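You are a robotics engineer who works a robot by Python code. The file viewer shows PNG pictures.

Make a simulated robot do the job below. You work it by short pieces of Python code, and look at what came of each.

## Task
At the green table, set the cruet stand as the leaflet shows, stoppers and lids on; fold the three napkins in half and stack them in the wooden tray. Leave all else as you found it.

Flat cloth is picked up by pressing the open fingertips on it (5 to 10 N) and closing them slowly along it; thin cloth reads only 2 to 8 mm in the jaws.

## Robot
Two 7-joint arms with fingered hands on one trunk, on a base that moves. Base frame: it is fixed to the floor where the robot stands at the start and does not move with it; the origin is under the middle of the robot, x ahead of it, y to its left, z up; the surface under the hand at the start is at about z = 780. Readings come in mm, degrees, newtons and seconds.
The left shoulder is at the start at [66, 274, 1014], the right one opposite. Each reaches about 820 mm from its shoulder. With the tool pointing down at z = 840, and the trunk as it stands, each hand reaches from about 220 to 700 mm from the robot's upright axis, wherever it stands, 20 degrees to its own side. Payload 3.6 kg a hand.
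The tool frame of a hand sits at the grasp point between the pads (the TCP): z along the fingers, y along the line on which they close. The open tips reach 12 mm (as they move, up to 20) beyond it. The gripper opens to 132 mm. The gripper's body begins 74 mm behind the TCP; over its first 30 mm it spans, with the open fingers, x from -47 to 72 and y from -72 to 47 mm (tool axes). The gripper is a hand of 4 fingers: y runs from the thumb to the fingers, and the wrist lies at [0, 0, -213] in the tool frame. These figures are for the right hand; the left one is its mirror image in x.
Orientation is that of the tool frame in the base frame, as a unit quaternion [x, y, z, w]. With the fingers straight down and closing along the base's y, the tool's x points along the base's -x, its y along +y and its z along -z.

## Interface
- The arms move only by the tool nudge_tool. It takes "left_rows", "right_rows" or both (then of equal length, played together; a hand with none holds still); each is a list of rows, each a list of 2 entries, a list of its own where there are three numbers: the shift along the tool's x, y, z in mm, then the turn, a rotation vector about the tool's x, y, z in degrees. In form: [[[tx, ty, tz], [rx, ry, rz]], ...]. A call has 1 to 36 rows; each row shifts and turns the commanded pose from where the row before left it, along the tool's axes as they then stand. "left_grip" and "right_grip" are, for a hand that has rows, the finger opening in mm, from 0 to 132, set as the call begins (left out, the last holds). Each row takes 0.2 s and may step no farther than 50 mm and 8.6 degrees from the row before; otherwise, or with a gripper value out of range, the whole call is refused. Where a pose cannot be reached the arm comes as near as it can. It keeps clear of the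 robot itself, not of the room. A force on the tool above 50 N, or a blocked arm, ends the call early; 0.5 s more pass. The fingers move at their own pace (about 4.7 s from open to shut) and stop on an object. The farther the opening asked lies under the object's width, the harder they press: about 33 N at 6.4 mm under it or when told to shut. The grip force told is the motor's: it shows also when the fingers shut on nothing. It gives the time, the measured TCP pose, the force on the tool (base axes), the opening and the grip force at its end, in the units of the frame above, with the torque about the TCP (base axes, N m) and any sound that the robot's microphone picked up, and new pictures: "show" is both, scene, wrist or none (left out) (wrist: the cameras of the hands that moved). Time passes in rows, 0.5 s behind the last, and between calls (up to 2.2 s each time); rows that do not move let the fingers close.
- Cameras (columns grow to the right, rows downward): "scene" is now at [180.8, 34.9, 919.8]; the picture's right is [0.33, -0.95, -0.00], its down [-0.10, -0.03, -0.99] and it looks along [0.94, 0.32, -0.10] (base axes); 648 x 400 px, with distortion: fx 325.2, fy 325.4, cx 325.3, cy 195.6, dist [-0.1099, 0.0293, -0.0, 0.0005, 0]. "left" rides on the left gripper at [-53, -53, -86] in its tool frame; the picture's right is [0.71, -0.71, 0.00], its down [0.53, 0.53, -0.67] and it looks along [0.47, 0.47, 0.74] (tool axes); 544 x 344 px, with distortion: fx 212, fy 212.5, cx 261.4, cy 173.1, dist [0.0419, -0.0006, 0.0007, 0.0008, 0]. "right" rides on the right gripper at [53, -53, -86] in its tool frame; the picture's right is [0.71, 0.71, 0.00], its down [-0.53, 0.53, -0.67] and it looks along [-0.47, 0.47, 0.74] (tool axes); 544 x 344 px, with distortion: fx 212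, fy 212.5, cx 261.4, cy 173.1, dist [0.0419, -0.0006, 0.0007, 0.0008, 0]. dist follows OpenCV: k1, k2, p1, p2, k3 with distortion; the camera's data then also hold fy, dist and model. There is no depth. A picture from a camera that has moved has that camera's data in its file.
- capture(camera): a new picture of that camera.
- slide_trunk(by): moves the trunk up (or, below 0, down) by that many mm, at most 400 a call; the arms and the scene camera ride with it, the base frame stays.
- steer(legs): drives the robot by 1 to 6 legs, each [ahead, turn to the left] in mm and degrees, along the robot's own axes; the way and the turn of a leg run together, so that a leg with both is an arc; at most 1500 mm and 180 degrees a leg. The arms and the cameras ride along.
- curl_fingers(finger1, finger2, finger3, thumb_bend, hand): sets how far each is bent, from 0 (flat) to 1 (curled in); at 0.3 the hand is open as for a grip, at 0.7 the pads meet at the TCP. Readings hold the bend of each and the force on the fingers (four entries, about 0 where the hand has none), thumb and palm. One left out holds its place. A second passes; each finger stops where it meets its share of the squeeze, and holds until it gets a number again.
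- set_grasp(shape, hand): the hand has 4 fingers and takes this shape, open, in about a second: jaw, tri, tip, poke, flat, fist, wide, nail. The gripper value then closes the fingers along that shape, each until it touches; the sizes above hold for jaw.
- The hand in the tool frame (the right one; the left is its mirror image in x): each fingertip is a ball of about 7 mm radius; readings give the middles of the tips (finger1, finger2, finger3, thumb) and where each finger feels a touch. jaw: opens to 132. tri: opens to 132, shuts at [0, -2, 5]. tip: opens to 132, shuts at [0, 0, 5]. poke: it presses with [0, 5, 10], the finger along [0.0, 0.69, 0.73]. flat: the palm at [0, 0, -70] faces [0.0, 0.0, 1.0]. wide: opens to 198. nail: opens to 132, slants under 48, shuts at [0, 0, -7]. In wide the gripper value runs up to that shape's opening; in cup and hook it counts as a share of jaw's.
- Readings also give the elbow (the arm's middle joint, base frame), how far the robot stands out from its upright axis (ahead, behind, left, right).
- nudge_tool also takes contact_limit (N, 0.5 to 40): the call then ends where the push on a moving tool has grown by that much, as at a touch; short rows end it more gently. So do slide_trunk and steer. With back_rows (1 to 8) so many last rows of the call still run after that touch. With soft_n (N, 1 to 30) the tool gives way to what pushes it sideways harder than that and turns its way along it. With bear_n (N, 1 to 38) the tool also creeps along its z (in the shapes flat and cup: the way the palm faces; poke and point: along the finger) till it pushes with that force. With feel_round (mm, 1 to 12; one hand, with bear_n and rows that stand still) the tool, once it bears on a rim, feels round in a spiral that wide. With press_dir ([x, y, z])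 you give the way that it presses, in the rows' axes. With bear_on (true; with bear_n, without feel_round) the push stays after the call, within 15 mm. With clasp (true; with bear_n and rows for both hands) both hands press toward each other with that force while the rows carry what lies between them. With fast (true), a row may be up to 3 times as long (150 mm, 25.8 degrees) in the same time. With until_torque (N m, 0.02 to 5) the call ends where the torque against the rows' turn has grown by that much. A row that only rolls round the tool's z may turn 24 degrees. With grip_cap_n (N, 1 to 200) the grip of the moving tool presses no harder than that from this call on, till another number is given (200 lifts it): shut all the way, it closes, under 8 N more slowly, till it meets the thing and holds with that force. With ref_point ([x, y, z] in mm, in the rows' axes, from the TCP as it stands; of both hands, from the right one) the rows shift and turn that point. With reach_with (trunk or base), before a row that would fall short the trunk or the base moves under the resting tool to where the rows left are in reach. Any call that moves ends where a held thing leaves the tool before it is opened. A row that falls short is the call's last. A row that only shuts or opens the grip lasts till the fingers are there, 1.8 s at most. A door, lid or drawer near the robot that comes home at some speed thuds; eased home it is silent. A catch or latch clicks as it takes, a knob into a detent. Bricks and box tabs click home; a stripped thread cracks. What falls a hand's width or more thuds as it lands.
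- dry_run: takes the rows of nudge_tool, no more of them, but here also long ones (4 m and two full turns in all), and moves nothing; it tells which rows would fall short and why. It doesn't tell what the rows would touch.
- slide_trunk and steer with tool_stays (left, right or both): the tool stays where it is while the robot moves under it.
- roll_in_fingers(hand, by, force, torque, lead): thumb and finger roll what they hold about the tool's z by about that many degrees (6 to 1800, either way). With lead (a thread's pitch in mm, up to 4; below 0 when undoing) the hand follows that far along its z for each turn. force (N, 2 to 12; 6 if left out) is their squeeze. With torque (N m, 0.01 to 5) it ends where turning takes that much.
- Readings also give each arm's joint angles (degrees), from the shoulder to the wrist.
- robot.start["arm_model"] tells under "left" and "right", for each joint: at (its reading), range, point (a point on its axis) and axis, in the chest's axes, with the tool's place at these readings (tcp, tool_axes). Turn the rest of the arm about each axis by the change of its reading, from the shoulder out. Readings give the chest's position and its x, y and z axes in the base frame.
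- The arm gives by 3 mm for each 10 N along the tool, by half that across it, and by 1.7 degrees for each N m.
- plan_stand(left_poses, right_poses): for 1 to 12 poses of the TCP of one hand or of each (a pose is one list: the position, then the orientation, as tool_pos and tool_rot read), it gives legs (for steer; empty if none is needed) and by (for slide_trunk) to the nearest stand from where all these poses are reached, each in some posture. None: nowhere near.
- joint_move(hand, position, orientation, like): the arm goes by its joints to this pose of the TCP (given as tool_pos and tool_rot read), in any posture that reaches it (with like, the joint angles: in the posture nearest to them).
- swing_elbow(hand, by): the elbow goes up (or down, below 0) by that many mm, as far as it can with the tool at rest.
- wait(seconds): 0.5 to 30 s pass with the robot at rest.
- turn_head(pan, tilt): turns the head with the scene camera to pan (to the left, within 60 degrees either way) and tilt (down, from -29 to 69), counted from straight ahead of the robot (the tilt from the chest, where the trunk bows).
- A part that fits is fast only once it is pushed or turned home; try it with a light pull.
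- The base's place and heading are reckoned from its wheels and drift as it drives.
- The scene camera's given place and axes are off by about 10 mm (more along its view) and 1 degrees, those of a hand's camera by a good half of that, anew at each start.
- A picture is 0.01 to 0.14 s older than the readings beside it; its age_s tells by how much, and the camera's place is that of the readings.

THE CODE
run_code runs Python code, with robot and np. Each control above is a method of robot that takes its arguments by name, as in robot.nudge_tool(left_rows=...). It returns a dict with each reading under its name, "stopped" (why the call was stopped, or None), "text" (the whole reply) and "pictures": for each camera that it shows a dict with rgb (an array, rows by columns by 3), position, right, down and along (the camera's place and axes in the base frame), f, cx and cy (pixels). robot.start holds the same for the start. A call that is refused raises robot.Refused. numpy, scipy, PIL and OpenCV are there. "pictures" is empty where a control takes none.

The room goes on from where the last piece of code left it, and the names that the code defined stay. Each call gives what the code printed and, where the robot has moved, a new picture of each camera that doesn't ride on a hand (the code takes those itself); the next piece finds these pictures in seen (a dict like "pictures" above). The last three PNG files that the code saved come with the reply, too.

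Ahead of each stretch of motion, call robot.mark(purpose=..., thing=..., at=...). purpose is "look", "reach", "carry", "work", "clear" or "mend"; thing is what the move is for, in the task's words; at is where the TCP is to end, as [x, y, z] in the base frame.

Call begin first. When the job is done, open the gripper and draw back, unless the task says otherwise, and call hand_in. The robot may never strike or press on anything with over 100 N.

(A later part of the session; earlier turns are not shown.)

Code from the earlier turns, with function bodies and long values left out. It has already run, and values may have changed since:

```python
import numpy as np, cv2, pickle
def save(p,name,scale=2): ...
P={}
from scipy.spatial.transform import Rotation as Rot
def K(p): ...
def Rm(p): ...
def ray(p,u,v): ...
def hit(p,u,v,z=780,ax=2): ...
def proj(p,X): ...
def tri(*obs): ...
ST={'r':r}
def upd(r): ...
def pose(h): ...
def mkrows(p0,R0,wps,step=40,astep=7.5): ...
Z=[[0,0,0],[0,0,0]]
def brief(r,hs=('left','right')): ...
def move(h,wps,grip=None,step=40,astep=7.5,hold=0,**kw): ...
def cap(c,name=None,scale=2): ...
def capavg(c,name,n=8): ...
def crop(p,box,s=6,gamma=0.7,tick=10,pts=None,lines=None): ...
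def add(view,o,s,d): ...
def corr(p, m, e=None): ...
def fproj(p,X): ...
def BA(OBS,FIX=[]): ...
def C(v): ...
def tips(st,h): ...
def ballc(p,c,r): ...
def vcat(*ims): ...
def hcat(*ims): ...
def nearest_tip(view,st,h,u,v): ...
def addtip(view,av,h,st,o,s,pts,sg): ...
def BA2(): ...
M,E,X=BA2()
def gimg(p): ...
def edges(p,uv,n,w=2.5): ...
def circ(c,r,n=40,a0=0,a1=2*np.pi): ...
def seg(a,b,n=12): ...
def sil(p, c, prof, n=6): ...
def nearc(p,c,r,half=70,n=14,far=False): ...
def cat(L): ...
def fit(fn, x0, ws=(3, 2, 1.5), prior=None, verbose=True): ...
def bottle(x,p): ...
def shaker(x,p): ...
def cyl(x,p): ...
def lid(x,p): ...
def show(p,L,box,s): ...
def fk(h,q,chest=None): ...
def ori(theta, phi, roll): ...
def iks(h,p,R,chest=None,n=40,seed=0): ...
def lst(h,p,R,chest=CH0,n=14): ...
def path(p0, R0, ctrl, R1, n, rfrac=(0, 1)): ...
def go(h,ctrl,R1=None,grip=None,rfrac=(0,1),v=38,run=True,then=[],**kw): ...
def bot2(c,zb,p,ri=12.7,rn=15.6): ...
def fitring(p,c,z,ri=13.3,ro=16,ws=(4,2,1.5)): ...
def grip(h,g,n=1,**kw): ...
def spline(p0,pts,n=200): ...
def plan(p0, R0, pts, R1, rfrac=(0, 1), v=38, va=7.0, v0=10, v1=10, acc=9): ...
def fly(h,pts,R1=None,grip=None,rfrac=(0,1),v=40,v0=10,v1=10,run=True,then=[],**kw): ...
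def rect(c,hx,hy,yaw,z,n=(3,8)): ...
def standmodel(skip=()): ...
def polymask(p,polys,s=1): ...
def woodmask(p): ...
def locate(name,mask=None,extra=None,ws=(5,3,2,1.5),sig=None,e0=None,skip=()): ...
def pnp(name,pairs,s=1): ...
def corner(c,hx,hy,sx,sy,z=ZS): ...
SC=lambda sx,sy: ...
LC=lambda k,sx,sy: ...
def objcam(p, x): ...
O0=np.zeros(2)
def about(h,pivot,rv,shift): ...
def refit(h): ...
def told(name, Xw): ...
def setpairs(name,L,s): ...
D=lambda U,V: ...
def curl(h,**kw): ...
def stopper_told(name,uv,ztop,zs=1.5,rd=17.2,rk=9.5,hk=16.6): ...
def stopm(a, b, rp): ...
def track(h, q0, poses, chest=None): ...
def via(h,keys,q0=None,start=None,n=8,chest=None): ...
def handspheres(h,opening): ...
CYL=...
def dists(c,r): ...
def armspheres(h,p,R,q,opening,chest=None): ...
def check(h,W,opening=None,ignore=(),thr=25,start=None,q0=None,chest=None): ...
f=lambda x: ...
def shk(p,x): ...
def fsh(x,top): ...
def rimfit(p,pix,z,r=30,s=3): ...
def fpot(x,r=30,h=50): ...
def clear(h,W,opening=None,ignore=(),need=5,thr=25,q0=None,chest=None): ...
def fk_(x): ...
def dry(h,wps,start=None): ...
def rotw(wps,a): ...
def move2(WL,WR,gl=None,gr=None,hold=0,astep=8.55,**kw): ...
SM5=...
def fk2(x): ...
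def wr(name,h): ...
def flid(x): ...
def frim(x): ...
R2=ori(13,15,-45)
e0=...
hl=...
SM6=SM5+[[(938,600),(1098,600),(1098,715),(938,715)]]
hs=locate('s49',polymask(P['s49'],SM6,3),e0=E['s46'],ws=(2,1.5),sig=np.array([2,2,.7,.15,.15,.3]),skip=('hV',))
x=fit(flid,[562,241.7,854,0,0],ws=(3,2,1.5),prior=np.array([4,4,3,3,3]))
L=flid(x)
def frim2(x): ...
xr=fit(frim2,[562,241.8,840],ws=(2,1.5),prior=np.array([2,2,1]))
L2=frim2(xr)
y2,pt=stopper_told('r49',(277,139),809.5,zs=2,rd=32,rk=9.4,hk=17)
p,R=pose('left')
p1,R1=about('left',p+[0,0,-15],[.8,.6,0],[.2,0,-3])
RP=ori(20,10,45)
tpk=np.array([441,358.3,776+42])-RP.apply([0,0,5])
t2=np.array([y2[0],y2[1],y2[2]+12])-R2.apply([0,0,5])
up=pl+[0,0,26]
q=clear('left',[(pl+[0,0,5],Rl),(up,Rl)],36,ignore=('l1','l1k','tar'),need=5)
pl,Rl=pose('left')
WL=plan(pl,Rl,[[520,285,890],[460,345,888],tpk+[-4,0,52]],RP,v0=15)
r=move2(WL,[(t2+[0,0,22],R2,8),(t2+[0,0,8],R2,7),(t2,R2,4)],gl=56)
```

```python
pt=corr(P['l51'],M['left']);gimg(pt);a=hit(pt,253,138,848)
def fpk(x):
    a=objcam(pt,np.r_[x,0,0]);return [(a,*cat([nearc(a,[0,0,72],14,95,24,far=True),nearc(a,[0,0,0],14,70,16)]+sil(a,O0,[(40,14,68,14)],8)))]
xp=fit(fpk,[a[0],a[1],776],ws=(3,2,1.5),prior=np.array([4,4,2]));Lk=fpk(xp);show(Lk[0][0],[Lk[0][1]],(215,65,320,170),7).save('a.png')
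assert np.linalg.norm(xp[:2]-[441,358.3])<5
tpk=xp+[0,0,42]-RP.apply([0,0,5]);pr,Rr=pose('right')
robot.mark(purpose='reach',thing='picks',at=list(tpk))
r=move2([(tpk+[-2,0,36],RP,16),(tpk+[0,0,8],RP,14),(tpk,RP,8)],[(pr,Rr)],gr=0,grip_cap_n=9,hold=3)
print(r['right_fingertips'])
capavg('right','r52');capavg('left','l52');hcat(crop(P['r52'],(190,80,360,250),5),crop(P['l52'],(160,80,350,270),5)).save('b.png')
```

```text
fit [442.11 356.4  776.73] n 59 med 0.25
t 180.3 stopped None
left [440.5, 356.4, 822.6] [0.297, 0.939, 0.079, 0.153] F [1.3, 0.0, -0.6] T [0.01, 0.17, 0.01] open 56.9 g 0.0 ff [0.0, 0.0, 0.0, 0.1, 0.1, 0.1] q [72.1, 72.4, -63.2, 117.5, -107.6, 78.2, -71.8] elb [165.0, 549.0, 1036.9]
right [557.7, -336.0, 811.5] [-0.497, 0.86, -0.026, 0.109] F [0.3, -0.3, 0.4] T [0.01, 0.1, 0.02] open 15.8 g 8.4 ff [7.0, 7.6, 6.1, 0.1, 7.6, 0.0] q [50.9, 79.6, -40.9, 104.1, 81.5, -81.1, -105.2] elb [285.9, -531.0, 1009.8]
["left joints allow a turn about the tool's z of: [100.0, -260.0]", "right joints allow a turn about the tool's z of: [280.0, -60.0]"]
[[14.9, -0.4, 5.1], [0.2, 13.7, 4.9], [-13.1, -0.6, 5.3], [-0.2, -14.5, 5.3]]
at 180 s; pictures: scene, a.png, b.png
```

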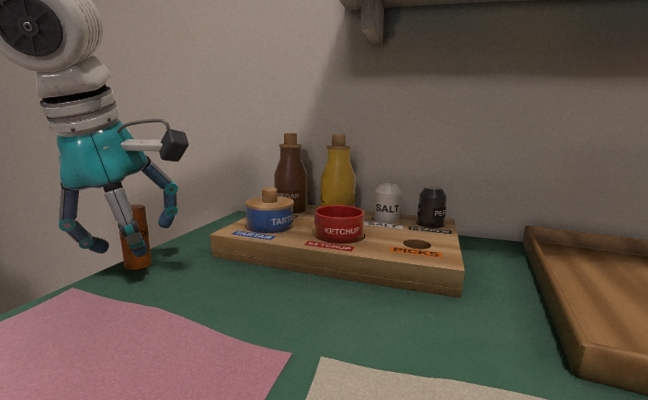

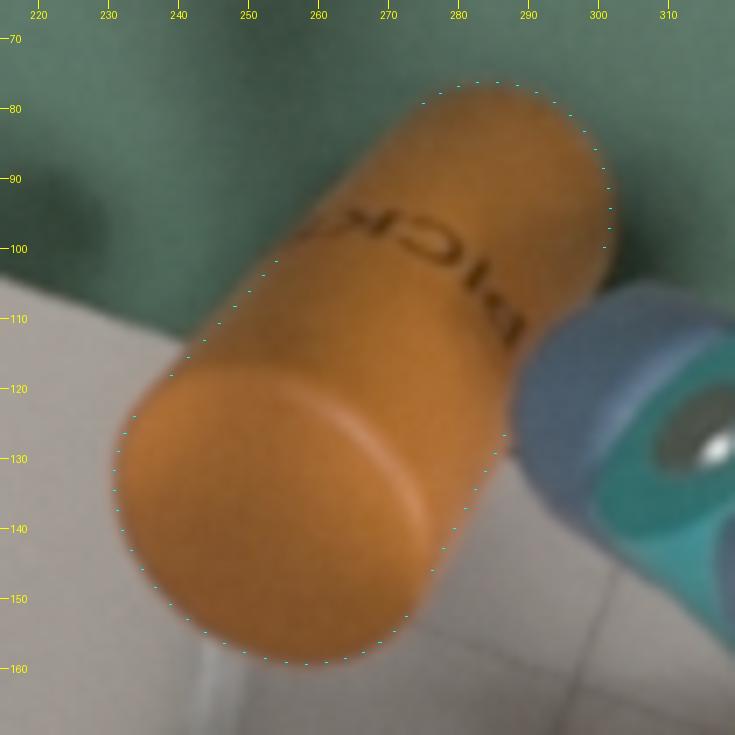

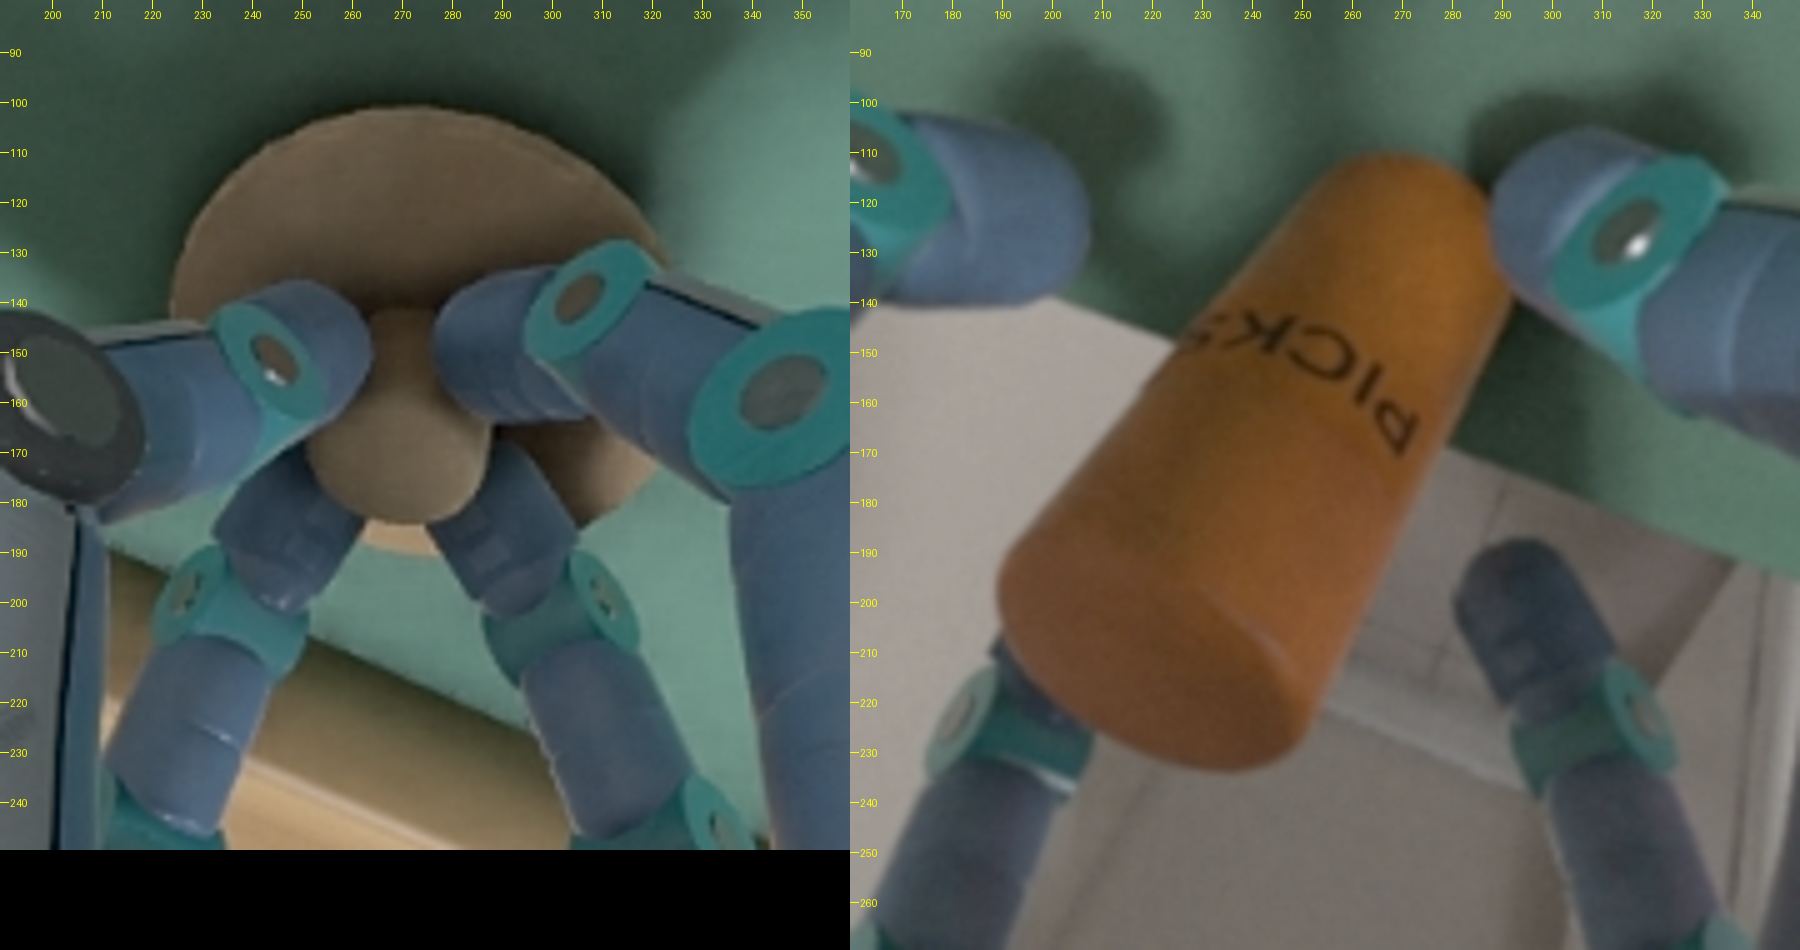

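```python
pr,Rr=pose('right');pl,Rl=pose('left')
robot.mark(purpose='carry',thing='lid',at=list(pr+[-12,14,42]))
WR=[(pr+[0,0,4],Rr,4),(pr+[0,0,12],Rr,8),(pr+[-3,3,28],Rr,17),(pr+[-12,14,42],Rr,25)]
r=move2([(pl,Rl)],WR,gl=0,grip_cap_n=8,hold=4)
print(r['left_fingertips'],r['right_fingertips'])
capavg('right','r53');capavg('left','l53');capavg('scene','s53');hcat(crop(P['r53'],(190,80,360,250),5),crop(P['l53'],(160,80,350,270),5)).save('b.png')
```

```text
t 182.4 stopped None
left [440.4, 356.4, 822.7] [0.296, 0.94, 0.08, 0.152] F [1.1, 0.2, -0.1] T [-0.01, 0.21, 0.01] open 25.6 g 8.3 ff [7.5, 7.8, 7.3, 0.0, 6.2, 0.0] q [72.1, 72.4, -63.2, 117.5, -107.5, 78.2, -71.8] elb [165.0, 549.0, 1036.9]
right [545.1, -322.3, 852.8] [-0.498, 0.86, -0.029, 0.108] F [0.2, -0.3, -0.4] T [0.03, 0.02, 0.01] open 15.1 g 7.9 ff [7.0, 7.3, 5.8, 0.0, 7.7, 0.0] q [54.9, 81.0, -39.0, 107.9, 84.4, -86.3, -101.6] elb [288.0, -530.1, 1025.9]
["left joints allow a turn about the tool's z of: [100.0, -260.0]", "right joints allow a turn about the tool's z of: [270.0, -70.0]"]
[[-19.8, 0.5, 5.2], [-0.7, 20.9, 5.1], [19.0, 0.1, 5.4], [0.6, -18.1, 5.2]] [[14.9, -0.4, 5.1], [0.2, 13.7, 4.9], [-13.1, -0.6, 5.3], [-0.2, -14.5, 5.3]]
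at 182 s; pictures: scene, b.png
```

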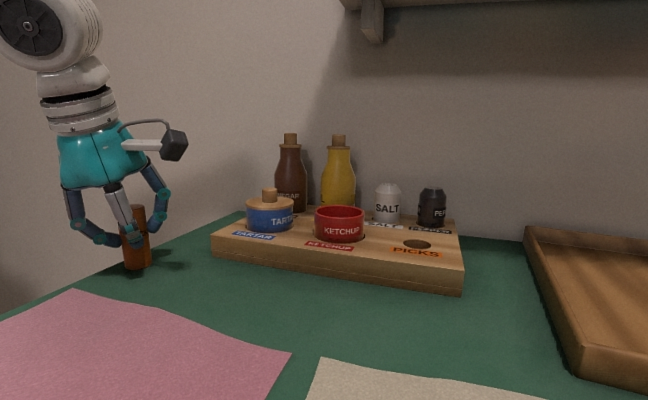

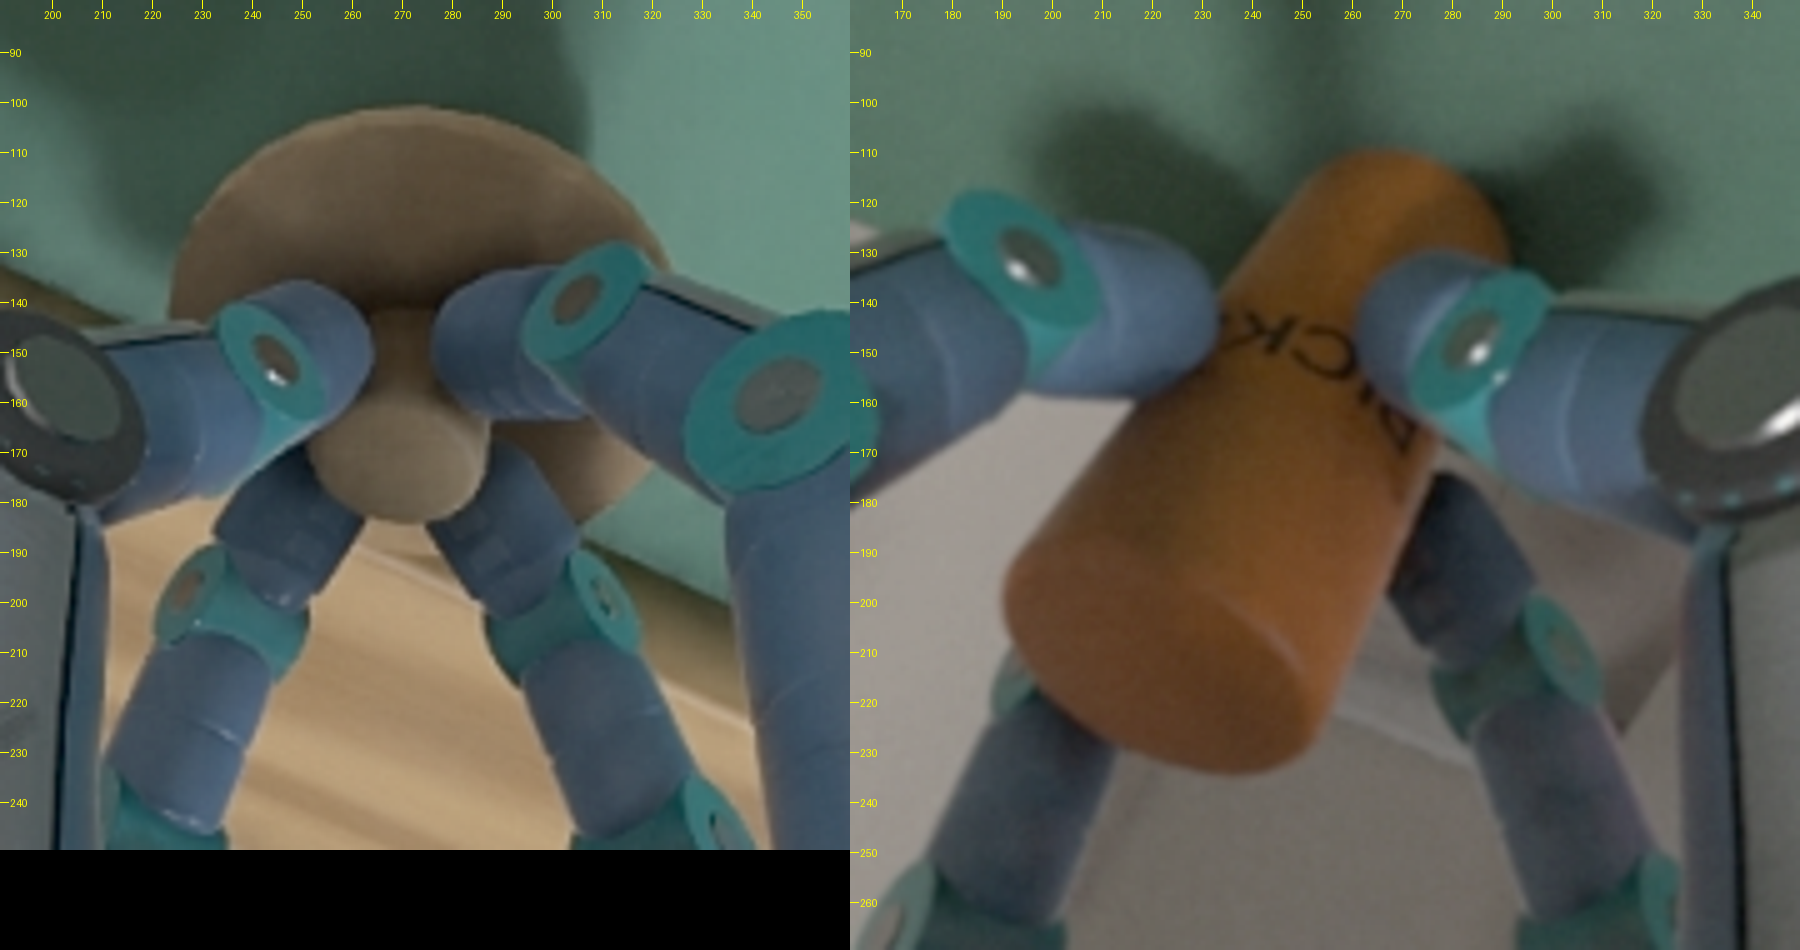

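```python
pt=corr(P['r53'],M['right']);gimg(pt);pr,Rr=pose('right')
def fl2(x):
    a=objcam(pt,x);return [(a,*cat([nearc(a,[0,0,-4],32,60,30),nearc(a,[0,0,17],9.4,80,14,far=True),circ([0,0,0],32,6,np.radians(125),np.radians(150)),nearc(a,[0,0,0],9.4,25,5)]))]
x2=fit(fl2,[pr[0]+1,pr[1],pr[2]-16.5,0,0],ws=(4,3,2,1.5),prior=np.array([3,3,1,4,4]));Lk=fl2(x2);show(Lk[0][0],[Lk[0][1]],(210,85,340,205),7).save('a.png')
hs=locate('s53',polymask(P['s53'],SM6,3),e0=E['s46'],ws=(2,1.5),sig=np.array([2,2,.7,.15,.15,.3]),skip=('hV',));hs.pop('mask')
Ls=[seg([709,-342,1119],[709,183,1119],60)[0],seg([499,183,1119],[709,183,1119],40)[0],seg([499,-342,1119],[499,183,1119],40)[0]]
crop(hs,(320,0,520,60),7,gamma=.5,lines=[fproj(hs,l) for l in Ls]).save('b.png')
c1=corr(P['s1'],M['scene']);crop(c1,(0,0,648,400),2,gamma=.6,lines=[fproj(c1,l) for l in Ls]).save('c.png')
```

```text
fit [ 546.28 -320.53  834.65    3.72   -2.86] n 57 med 0.2
fit [ 0.36  0.57 -0.83  0.01 -0.06  0.09] n 258 med 0.18
at 182 s; pictures: a.png, b.png, c.png
```

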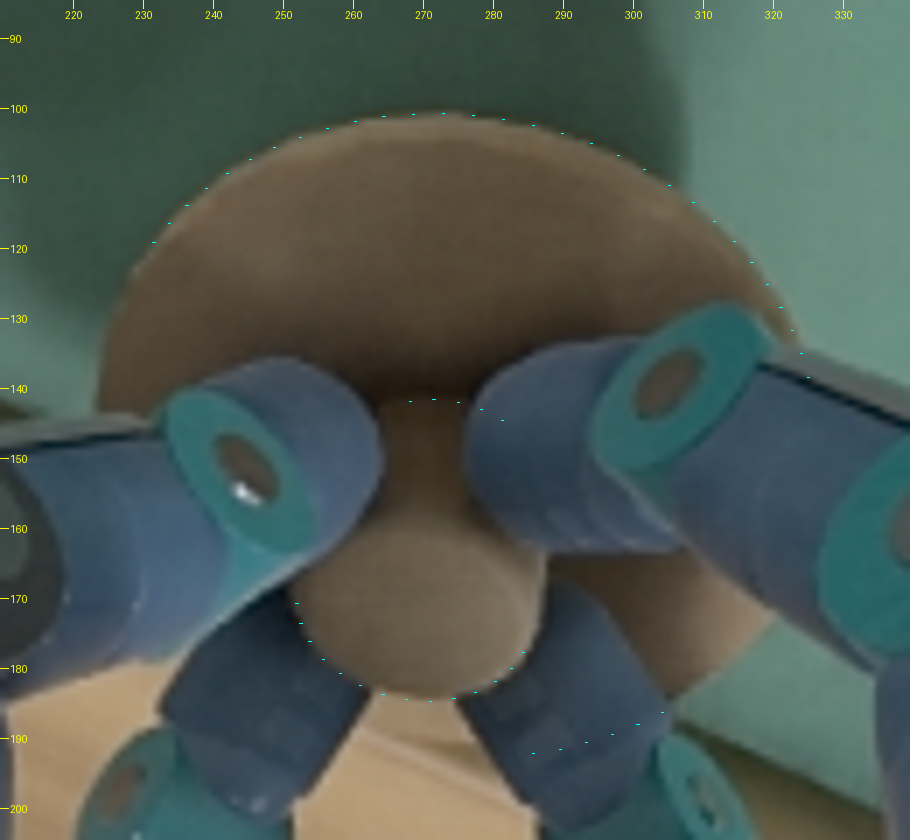

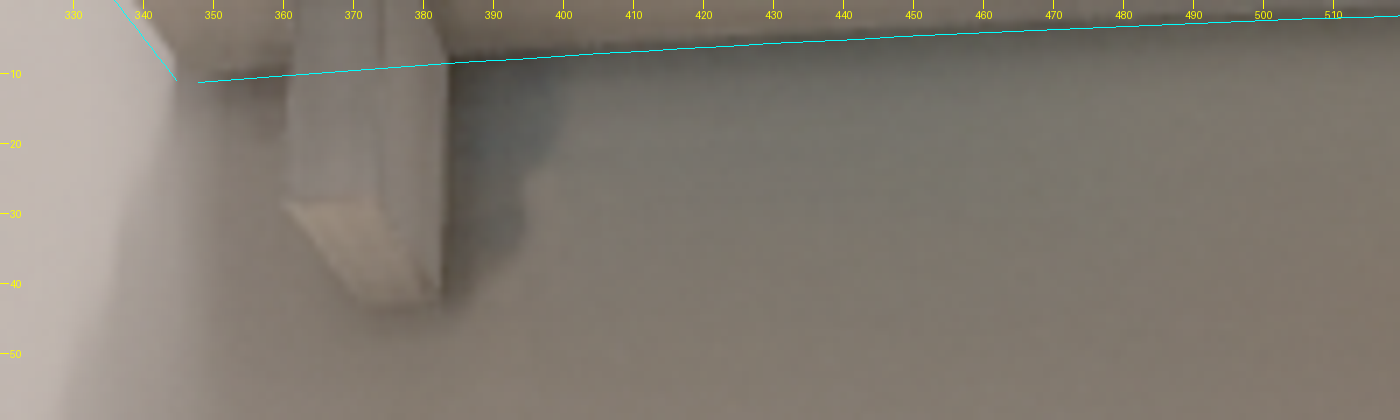

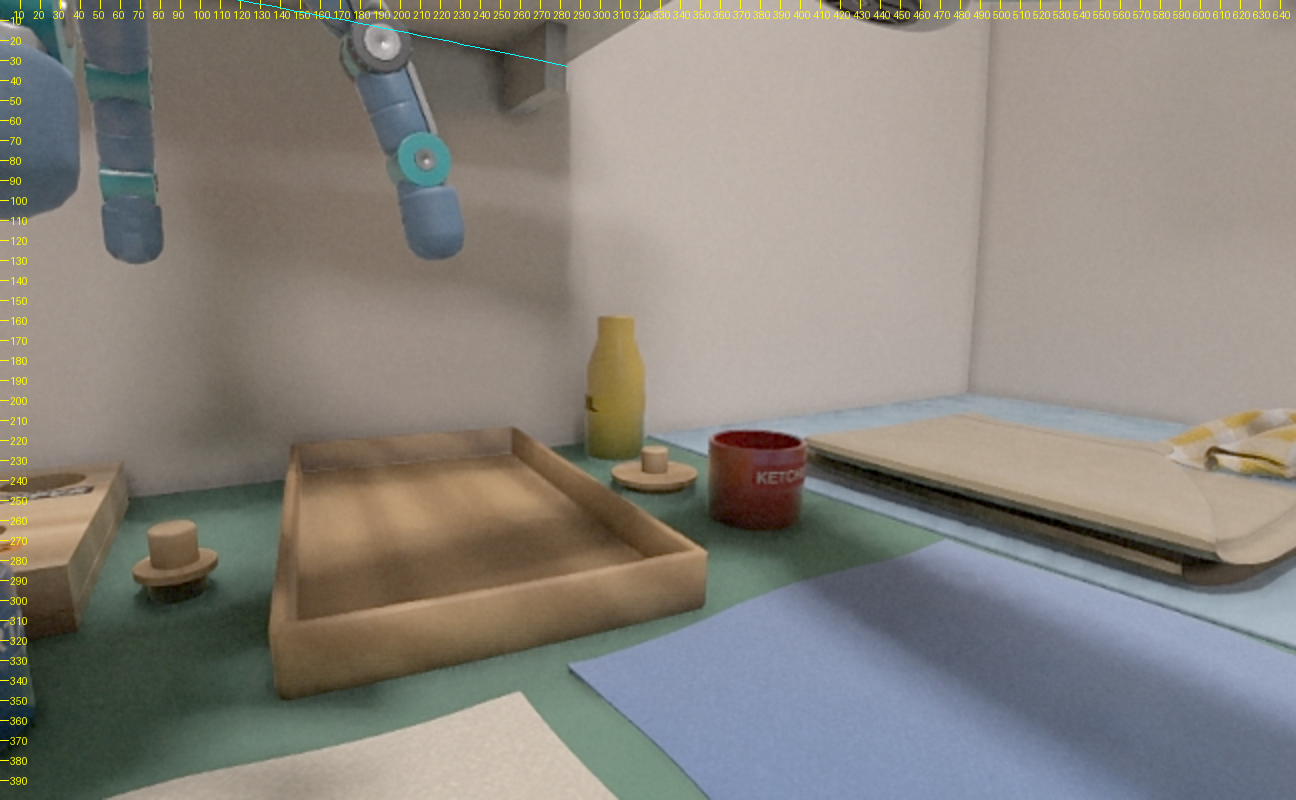

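```python
del CYL['lid2'],CYL['lid2k']
lo=Rr.inv().apply(x2[:3]-pr)
RQ=Rot.from_euler('z',52,degrees=True)*Rot.from_rotvec(np.radians([-2.4,2.7,0]))*Rr;zq=RQ.apply([0,0,1]);print(np.degrees(np.arccos(-zq[2])),np.degrees(np.arctan2(zq[1],zq[0])))
ek=E['r47'][:3];tq=np.array([561.4,143.9,840+11+2])-ek-RQ.apply(lo);print(tq)
pre=tq+[-48,-42,-3]
pts=[[510,-200,860],[495,0,866],pre]
W=plan(pr,Rr,pts,RQ,v0=15,v1=8)
def wtop(h,W):
    T=track(h,ST['r'][h+'_joint angles'],[(w[0],w[1]) for w in W]);o=[]
    for (q,e),w in zip(T,W):
        el=fk(h,q)[0][3];wc=w[0]+w[1].apply([0,0,-213])+(ek if h=='right' else E['l49'][:3]);ax=np.cross(wc-el,w[1].apply([0,0,1]));ax/=np.linalg.norm(ax)
        o.append((round(wc[0]),round(wc[1]),round(wc[2]+35*np.sqrt(1-ax[2]**2)+32*abs(ax[2]),1)))
    print(o);return max([t[2] for t in o if t[0]>455 and t[1]<225]+[0])
top=wtop('right',W+[(tq,RQ)]);assert top<1117
clear('right',W,16,need=1.5);dry('right',[(pre,RQ),(tq,RQ),(tq-[0,0,12],RQ)])
robot.mark(purpose='carry',thing='lid',at=list(tq))
r=move('right',W,astep=8.55)
capavg('right','r54');capavg('scene','s54');save(P['r54'],'a.png',3);crop(P['s54'],(300,160,420,250),10).save('b.png')
```

```text
9.742889516591092 57.631416848744315
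[563.95 140.18 875.49]
[(493, -319, np.float64(1095.6)), (486, -300, np.float64(1097.2)), (478, -273, np.float64(1099.3)), (471, -239, np.float64(1101.6)), (467, -204, np.float64(1103.4)), (465, -169, np.float64(1104.8)), (464, -133, np.float64(1105.8)), (464, -97, np.float64(1106.8)), (464, -60, np.float64(1107.9)), (466, -24, np.float64(1109.2)), (472, 10, np.float64(1110.9)), (481, 38, np.float64(1112.4)), (489, 58, np.float64(1113.7)), (495, 71, np.float64(1114.6)), (543, 113, np.float64(1116.2))]
14 rows; ikerr 0.0 q [  91.   19.  -58.   72.   78.  -94. -124.] {'shelf': (-1.9, 'wrist', 13), 'leaflet': (20.1, 'wrist', 13)}
Traceback (most recent call last):
  File "code115", line 15, in <module>
    clear('right',W,16,need=1.5);dry('right',[(pre,RQ),(tq,RQ),(tq-[0,0,12],RQ)])
    ~~~~~^^^^^^^^^^^^^^^^^^^^^^^
  File "code90", line 15, in clear
    assert min(v[0] for v in best.values())>=need and err<2,'too close'
           ^^^^^^^^^^^^^^^^^^^^^^^^^^^^^^^^^^^^^^^^^^^^^^^^
AssertionError: too close
at 182 s; pictures: none, as the robot has not moved
```

```python
az=np.radians(57.6);tv=np.array([np.sin(az),-np.cos(az),0])
RT=Rot.from_rotvec(np.radians(8)*tv)*RQ;zq=RT.apply([0,0,1]);print(np.degrees(np.arccos(-zq[2])))
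po=lo+RQ.inv().apply([0,0,-11])      # middle of the plug's underside, tool frame
tq=np.array([561.4,143.9,840+2.5+3.3])-ek-RT.apply(po);print(tq)
pre=tq+[-44,-48,-1]
W=plan(pr,Rr,[[512,-200,861],[496,0,870],pre],RT,v0=15,v1=8)
top=wtop('right',W+[(tq,RT)]);assert top<1113.5
clear('right',W,16,need=1.5)
robot.mark(purpose='carry',thing='lid',at=list(tq))
r=move('right',W,astep=8.55)
capavg('right','r54');capavg('scene','s54');save(P['r54'],'a.png',3);crop(P['s54'],(300,160,420,250),10).save('b.png')
```

```text
17.74288885091978
[561.77 136.75 878.95]
[(492, -319, np.float64(1095.4)), (485, -301, np.float64(1096.9)), (476, -276, np.float64(1098.8)), (467, -244, np.float64(1101.0)), (462, -211, np.float64(1102.8)), (458, -178, np.float64(1104.2)), (455, -144, np.float64(1105.4)), (453, -111, np.float64(1106.4)), (453, -77, np.float64(1107.6)), (454, -43, np.float64(1109.1)), (459, -13, np.float64(1110.9)), (468, 10, np.float64(1112.5)), (476, 27, np.float64(1113.8)), (481, 37, np.float64(1114.6)), (525, 85, np.float64(1113.8))]
Traceback (most recent call last):
  File "code116", line 7, in <module>
    top=wtop('right',W+[(tq,RT)]);assert top<1113.5
                                         ^^^^^^^^^^
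AssertionError
at 182 s; pictures: none, as the robot has not moved
```

```python
for yaw in(58,64,70):
    RQ=Rot.from_euler('z',yaw,degrees=True)*Rot.from_rotvec(np.radians([-2.4,2.7,0]))*Rr
    az=np.radians(yaw+5.6);tv=np.array([np.sin(az),-np.cos(az),0]);RT=Rot.from_rotvec(np.radians(8)*tv)*RQ
    tq=np.array([561.4,143.9,840+2.5+3.3])-ek-RT.apply(po);pre=tq+[-36,-58,-2];te=np.array([561.4,143.9,840-3])-ek-RQ.apply(po)
    W=plan(pr,Rr,[[512,-200,860],[500,-10,868],pre],RT,v0=15,v1=8)
    print(yaw,tq,te);wtop('right',W[-3:]+[(tq,RT),(te,RQ)]);dry('right',[(pre,RT),(tq,RT),(te,RQ),(te-[0,0,6],RQ)])
```

```text
58 [562.23 136.61 878.95] [564.04 140.25 870.49]
[(482, 1, np.float64(1110.3)), (490, 15, np.float64(1111.6)), (495, 23, np.float64(1112.3)), (531, 81, np.float64(1112.6)), (546, 111, np.float64(1111.8))]
   every row is in reach | right fingertips at the last pose, as now bent (base frame): [[572.0, 128.0, 859.0], [553.0, 135.0, 858.0], [559.0, 153.0, 861.0], [577.0, 148.0, 862.0]]
64 [562.7  136.51 878.95] [564.12 140.32 870.49]
[(488, -2, np.float64(1109.4)), (497, 13, np.float64(1110.5)), (502, 21, np.float64(1111.2)), (538, 79, np.float64(1113.7)), (550, 109, np.float64(1112.5))]
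   every row is in reach | right fingertips at the last pose, as now bent (base frame): [[573.0, 129.0, 859.0], [553.0, 134.0, 858.0], [558.0, 152.0, 861.0], [576.0, 149.0, 862.0]]
70 [563.18 136.47 878.95] [564.19 140.41 870.49]
[(494, -4, np.float64(1108.2)), (503, 10, np.float64(1109.8)), (509, 18, np.float64(1111.2)), (545, 76, np.float64(1114.9)), (553, 108, np.float64(1113.1))]
   every row is in reach | right fingertips at the last pose, as now bent (base frame): [[575.0, 130.0, 859.0], [554.0, 133.0, 858.0], [557.0, 151.0, 861.0], [576.0, 151.0, 862.0]]
at 182 s; pictures: scene
```

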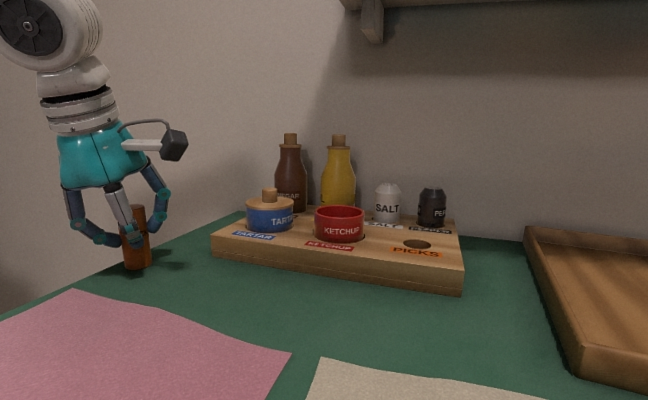

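```python
yaw=58
RQ=Rot.from_euler('z',yaw,degrees=True)*Rot.from_rotvec(np.radians([-2.4,2.7,0]))*Rr
az=np.radians(yaw+5.6);tv=np.array([np.sin(az),-np.cos(az),0]);RT=Rot.from_rotvec(np.radians(8)*tv)*RQ
tq=np.array([561.4,143.9,840+2.5+3.3])-ek-RT.apply(po);pre=tq+[-36,-58,-2]
W=plan(pr,Rr,[[512,-200,860],[500,-10,868],pre],RT,v0=15,v1=8)
assert wtop('right',W)<1113.5
clear('right',W,16,ignore=('shelf',),need=8)
robot.mark(purpose='carry',thing='lid',at=list(tq))
r=move('right',W,astep=8.55)
capavg('right','r54');capavg('scene','s54');save(P['r54'],'a.png',3);crop(P['s54'],(300,160,440,250),10).save('b.png')
```

```text
[(492, -320, np.float64(1095.3)), (485, -302, np.float64(1096.5)), (476, -277, np.float64(1098.0)), (467, -246, np.float64(1099.8)), (463, -214, np.float64(1101.4)), (461, -181, np.float64(1102.5)), (459, -148, np.float64(1103.4)), (459, -115, np.float64(1104.3)), (460, -82, np.float64(1105.3)), (462, -48, np.float64(1106.8)), (471, -20, np.float64(1108.6)), (482, 1, np.float64(1110.3)), (490, 15, np.float64(1111.6)), (495, 23, np.float64(1112.3))]
14 rows; ikerr 0.0 q [  86.   27.  -55.   82.   76.  -88. -129.] {'leaflet': (22.6, 'wrist', 13)}
t 185.8 stopped None
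right [526.4, 79.6, 877.5] [0.847, -0.508, -0.011, -0.155] F [0.5, -0.3, -0.4] T [0.05, 0.07, 0.03] open 15.6 g 8.2 ff [6.8, 7.9, 6.1, 0.0, 7.8, 0.1] q [86.2, 26.8, -55.0, 82.7, 76.3, -88.1, -128.7] elb [419.2, -249.2, 1009.9]
["right joints allow a turn about the tool's z of: [320.0, -40.0]"]
at 186 s; pictures: scene, a.png, b.png
```

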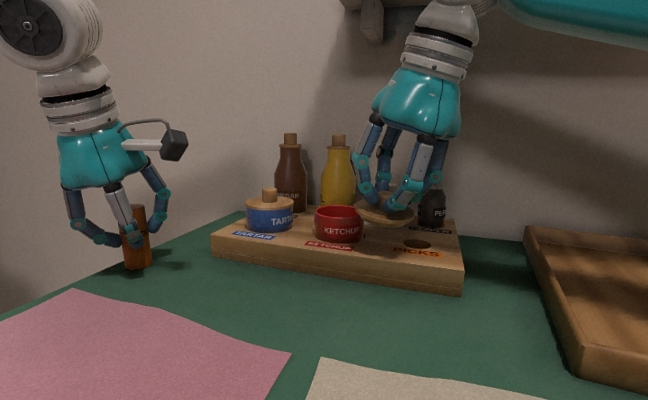

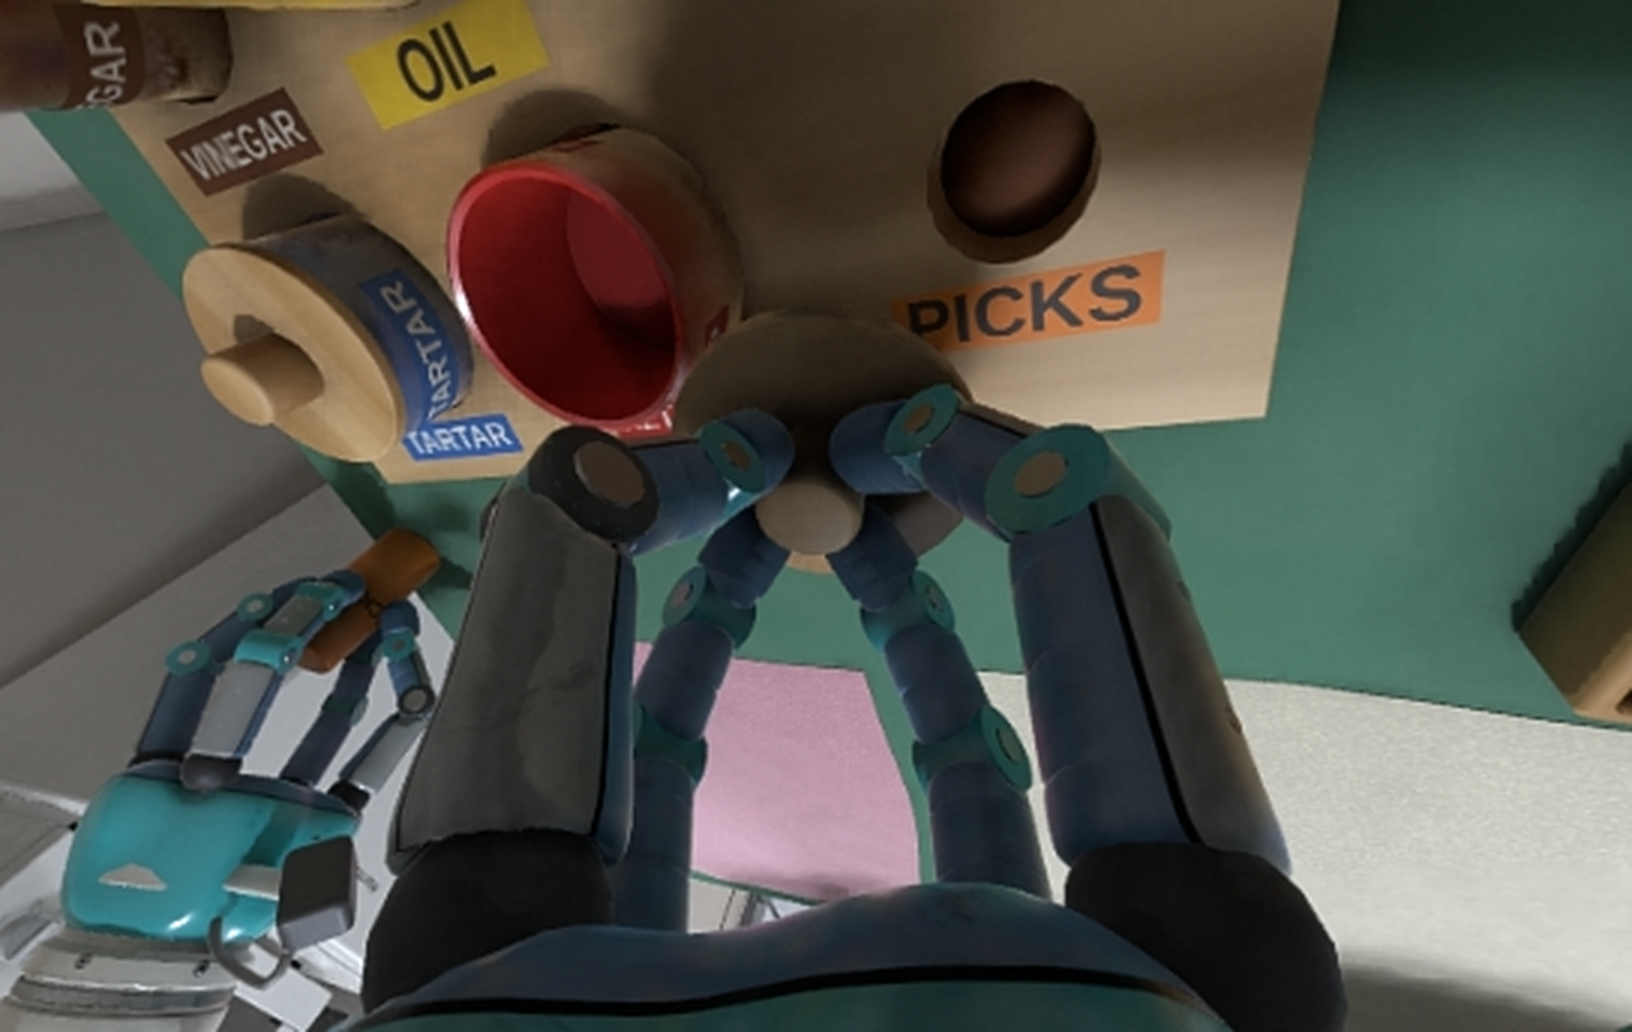

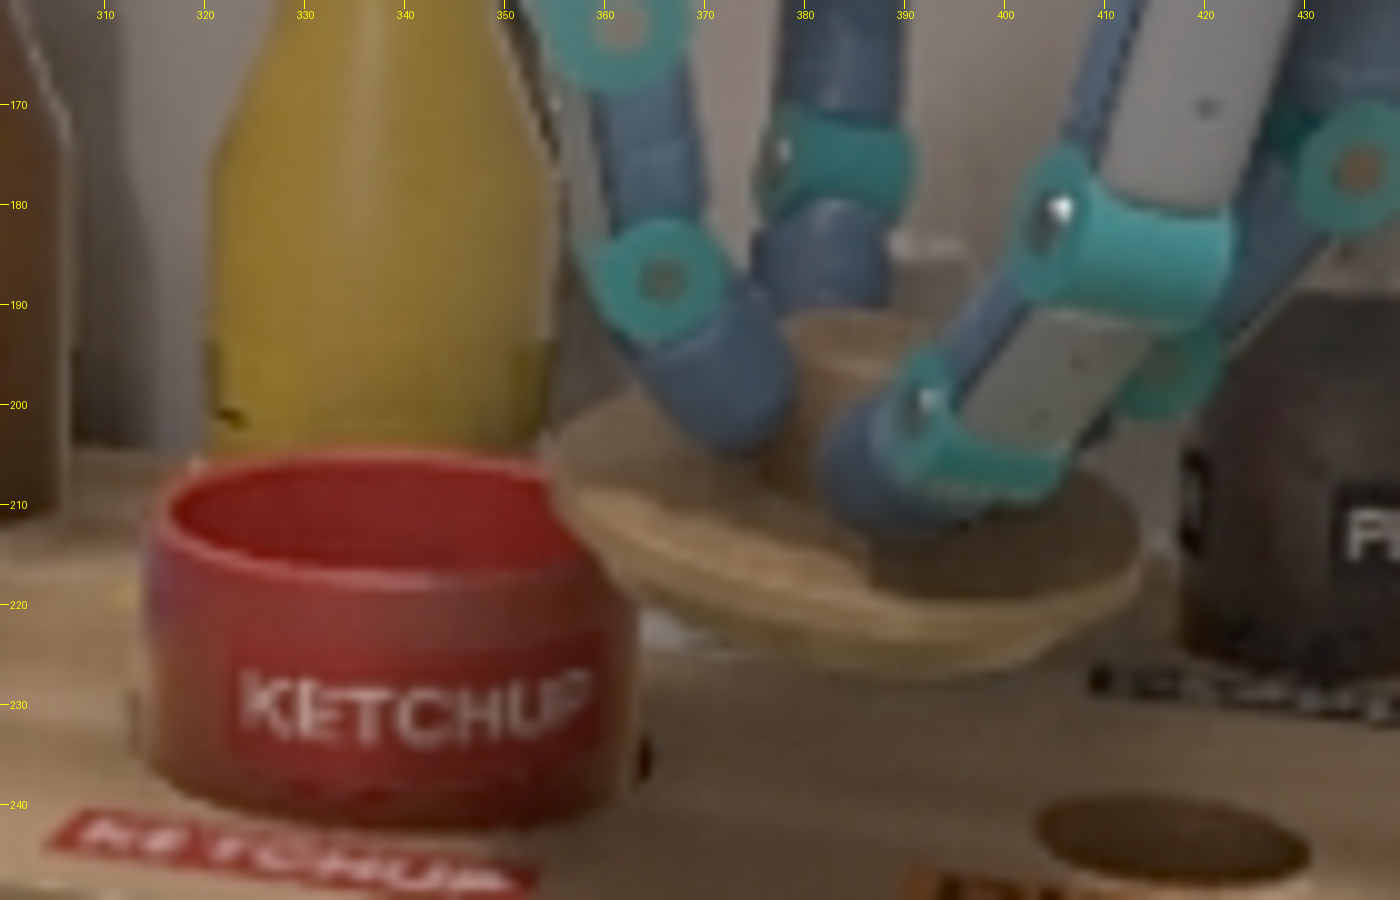

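```python
e0=setpairs('r54',[(LC('I',1,-1),(1164,250)),(LC('I',-1,-1),(1161,323)),(LC('O',1,1),(347,60)),(LC('O',-1,1),(385,131)),(LC('V',1,1),(166,143)),(LC('V',-1,-1),(322,152)),(SC(-1,-1),(1266,416)),(SC(-1,1),(387,484))],3)
hl=locate('r54',polymask(P['r54'],[[(180,240),(350,205),(475,330),(470,410),(400,430),(380,465),(200,400)],[(445,160),(620,120),(745,250),(745,310),(900,305),(980,400),(1110,425),(1300,900),(380,900),(530,450),(445,300)],[(0,0),(420,0),(235,100),(0,115)]],3),e0=e0,ws=(3,2,1.5));hl.pop('mask')
hs=locate('s54',polymask(P['s54'],SM6+[[(1050,480),(1300,480),(1250,690),(1050,690)]],3),e0=E['s53'],ws=(2,1.5),sig=np.array([2,2,.7,.15,.15,.3]),skip=('hV',));hs.pop('mask')
def flid2(x):
    a,b=objcam(hl,x),objcam(hs,x)
    return [(a,*cat([nearc(a,[0,0,-4],32,55,24),nearc(a,[0,0,17],9.4,80,12,far=True),nearc(a,[0,0,0],32,8,4,far=True)])),(b,*cat(sil(b,O0,[(-3,32,-1,32)],3)+[nearc(b,[0,0,-11],24,60,20),nearc(b,[0,0,-4],32,45,12),nearc(b,[0,0,17],9.4,50,8,far=True)]))]
p,R=pose('right');c0=p+R.apply(lo)+E['r54'][:3];print(c0)
x=fit(flid2,[*c0,8*tv[0],8*tv[1]],ws=(3,2,1.5),prior=np.array([3,3,3,4,4]));L=flid2(x)
xr=fit(frim,[561.4,143.9,840],ws=(3,2,1.5),prior=np.array([2,2,2]));L2=frim(xr)
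hcat(show(L[0][0],[L[0][1]],(210,90,340,205),5),show(L[1][0],[L[1][1]],(345,180,425,240),10)).save('a.png')
hcat(show(L2[0][0],[L2[0][1]],(135,35,255,155),5),show(L2[1][0],[L2[1][1]],(305,195,375,250),10)).save('b.png')
```

```text
pnp [-0.45  3.75 -1.93 -0.03  0.13 -0.03] [ 0.12  0.79 -0.68 -2.38  0.1   0.83 -0.59 -1.39 -0.69 -0.48  1.04 -0.6  -0.2   1.76  1.54  2.1 ]
fit [-1.22  2.08 -2.97  0.36  0.03 -0.04] n 157 med 0.35
fit [ 0.34  1.46 -0.99 -0.01 -0.09 -0.06] n 226 med 0.17
[525.68  84.77 856.53]
fit [525.72  85.29 857.21   7.02  -3.94] n 82 med 0.22
fit [561.81 144.69 839.67] n 74 med 0.29
at 186 s; pictures: a.png, b.png
```

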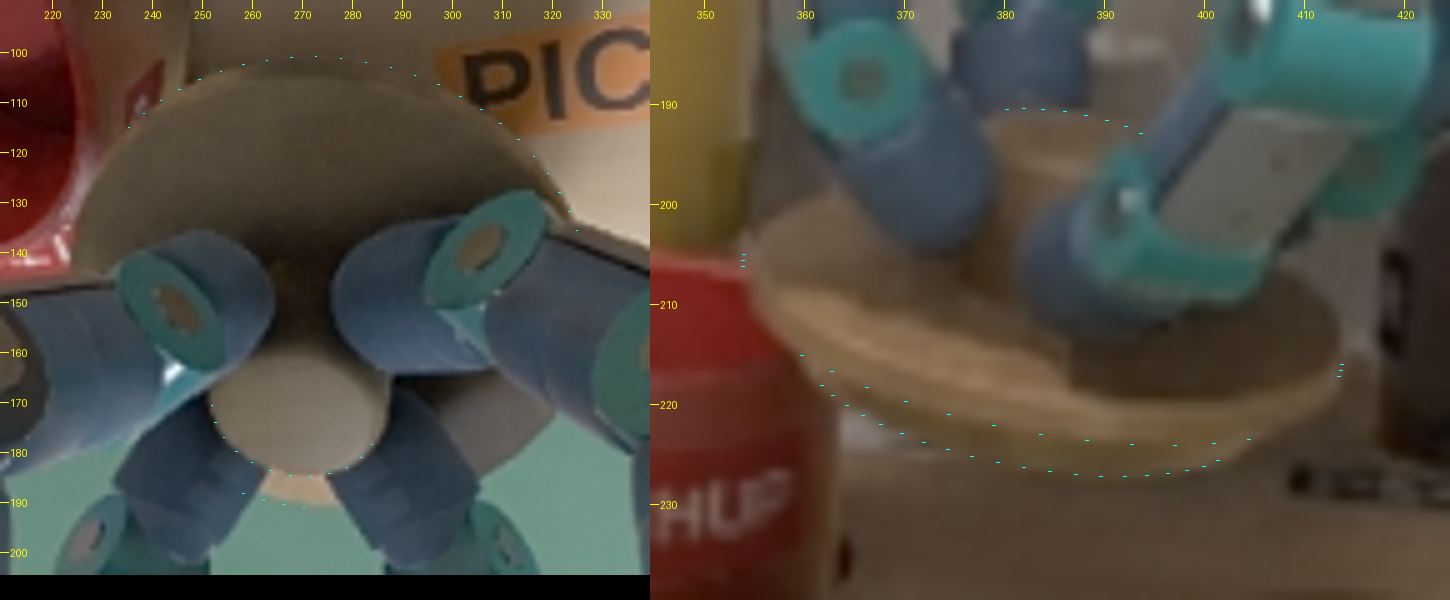

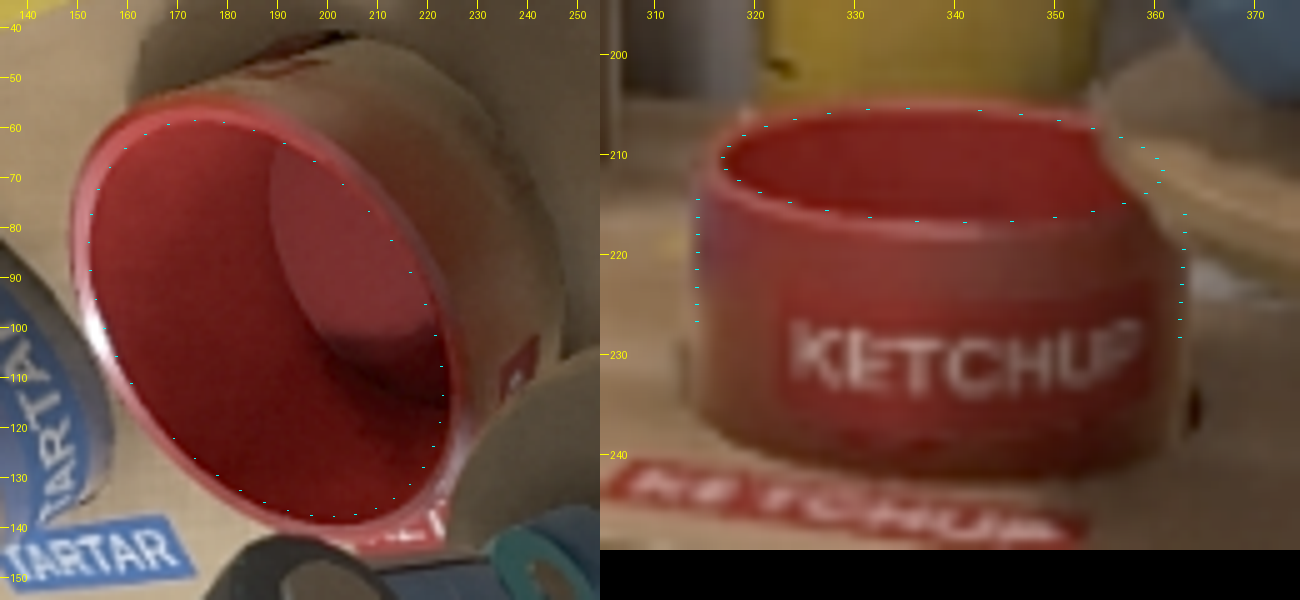

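```python
p,R=pose('right');Rl_=Rot.from_rotvec(np.radians([x[3],x[4],0]));pb=x[:3]+Rl_.apply([0,0,-11])
sh=np.array([561.6-pb[0],144.4-pb[1],.2]);print(pb,sh);LT=x[3:5].copy();lidoff=x[:3]-p
robot.mark(purpose='carry',thing='lid',at=list(p+sh))
r=move('right',plan(p,R,[p+sh*.5,p+sh],R,v=16,v0=8,v1=5))
capavg('right','r55');capavg('scene','s55');save(P['r55'],'a.png',3);crop(P['s55'],(290,160,400,250),10).save('b.png')
```

```text
[526.47  86.63 846.32] [35.13 57.77  0.2 ]
t 187.3 stopped None
right [561.6, 137.2, 877.2] [0.847, -0.508, -0.013, -0.157] F [0.4, 0.5, -0.4] T [-0.06, 0.04, 0.02] open 15.8 g 8.1 ff [6.7, 8.2, 6.2, 0.0, 9.1, 0.0] q [92.6, 14.9, -56.0, 59.0, 75.7, -84.5, -138.5] elb [406.0, -176.8, 1024.9]
["right joints allow a turn about the tool's z of: [320.0, -30.0]"]
at 187 s; pictures: scene, a.png, b.png
```

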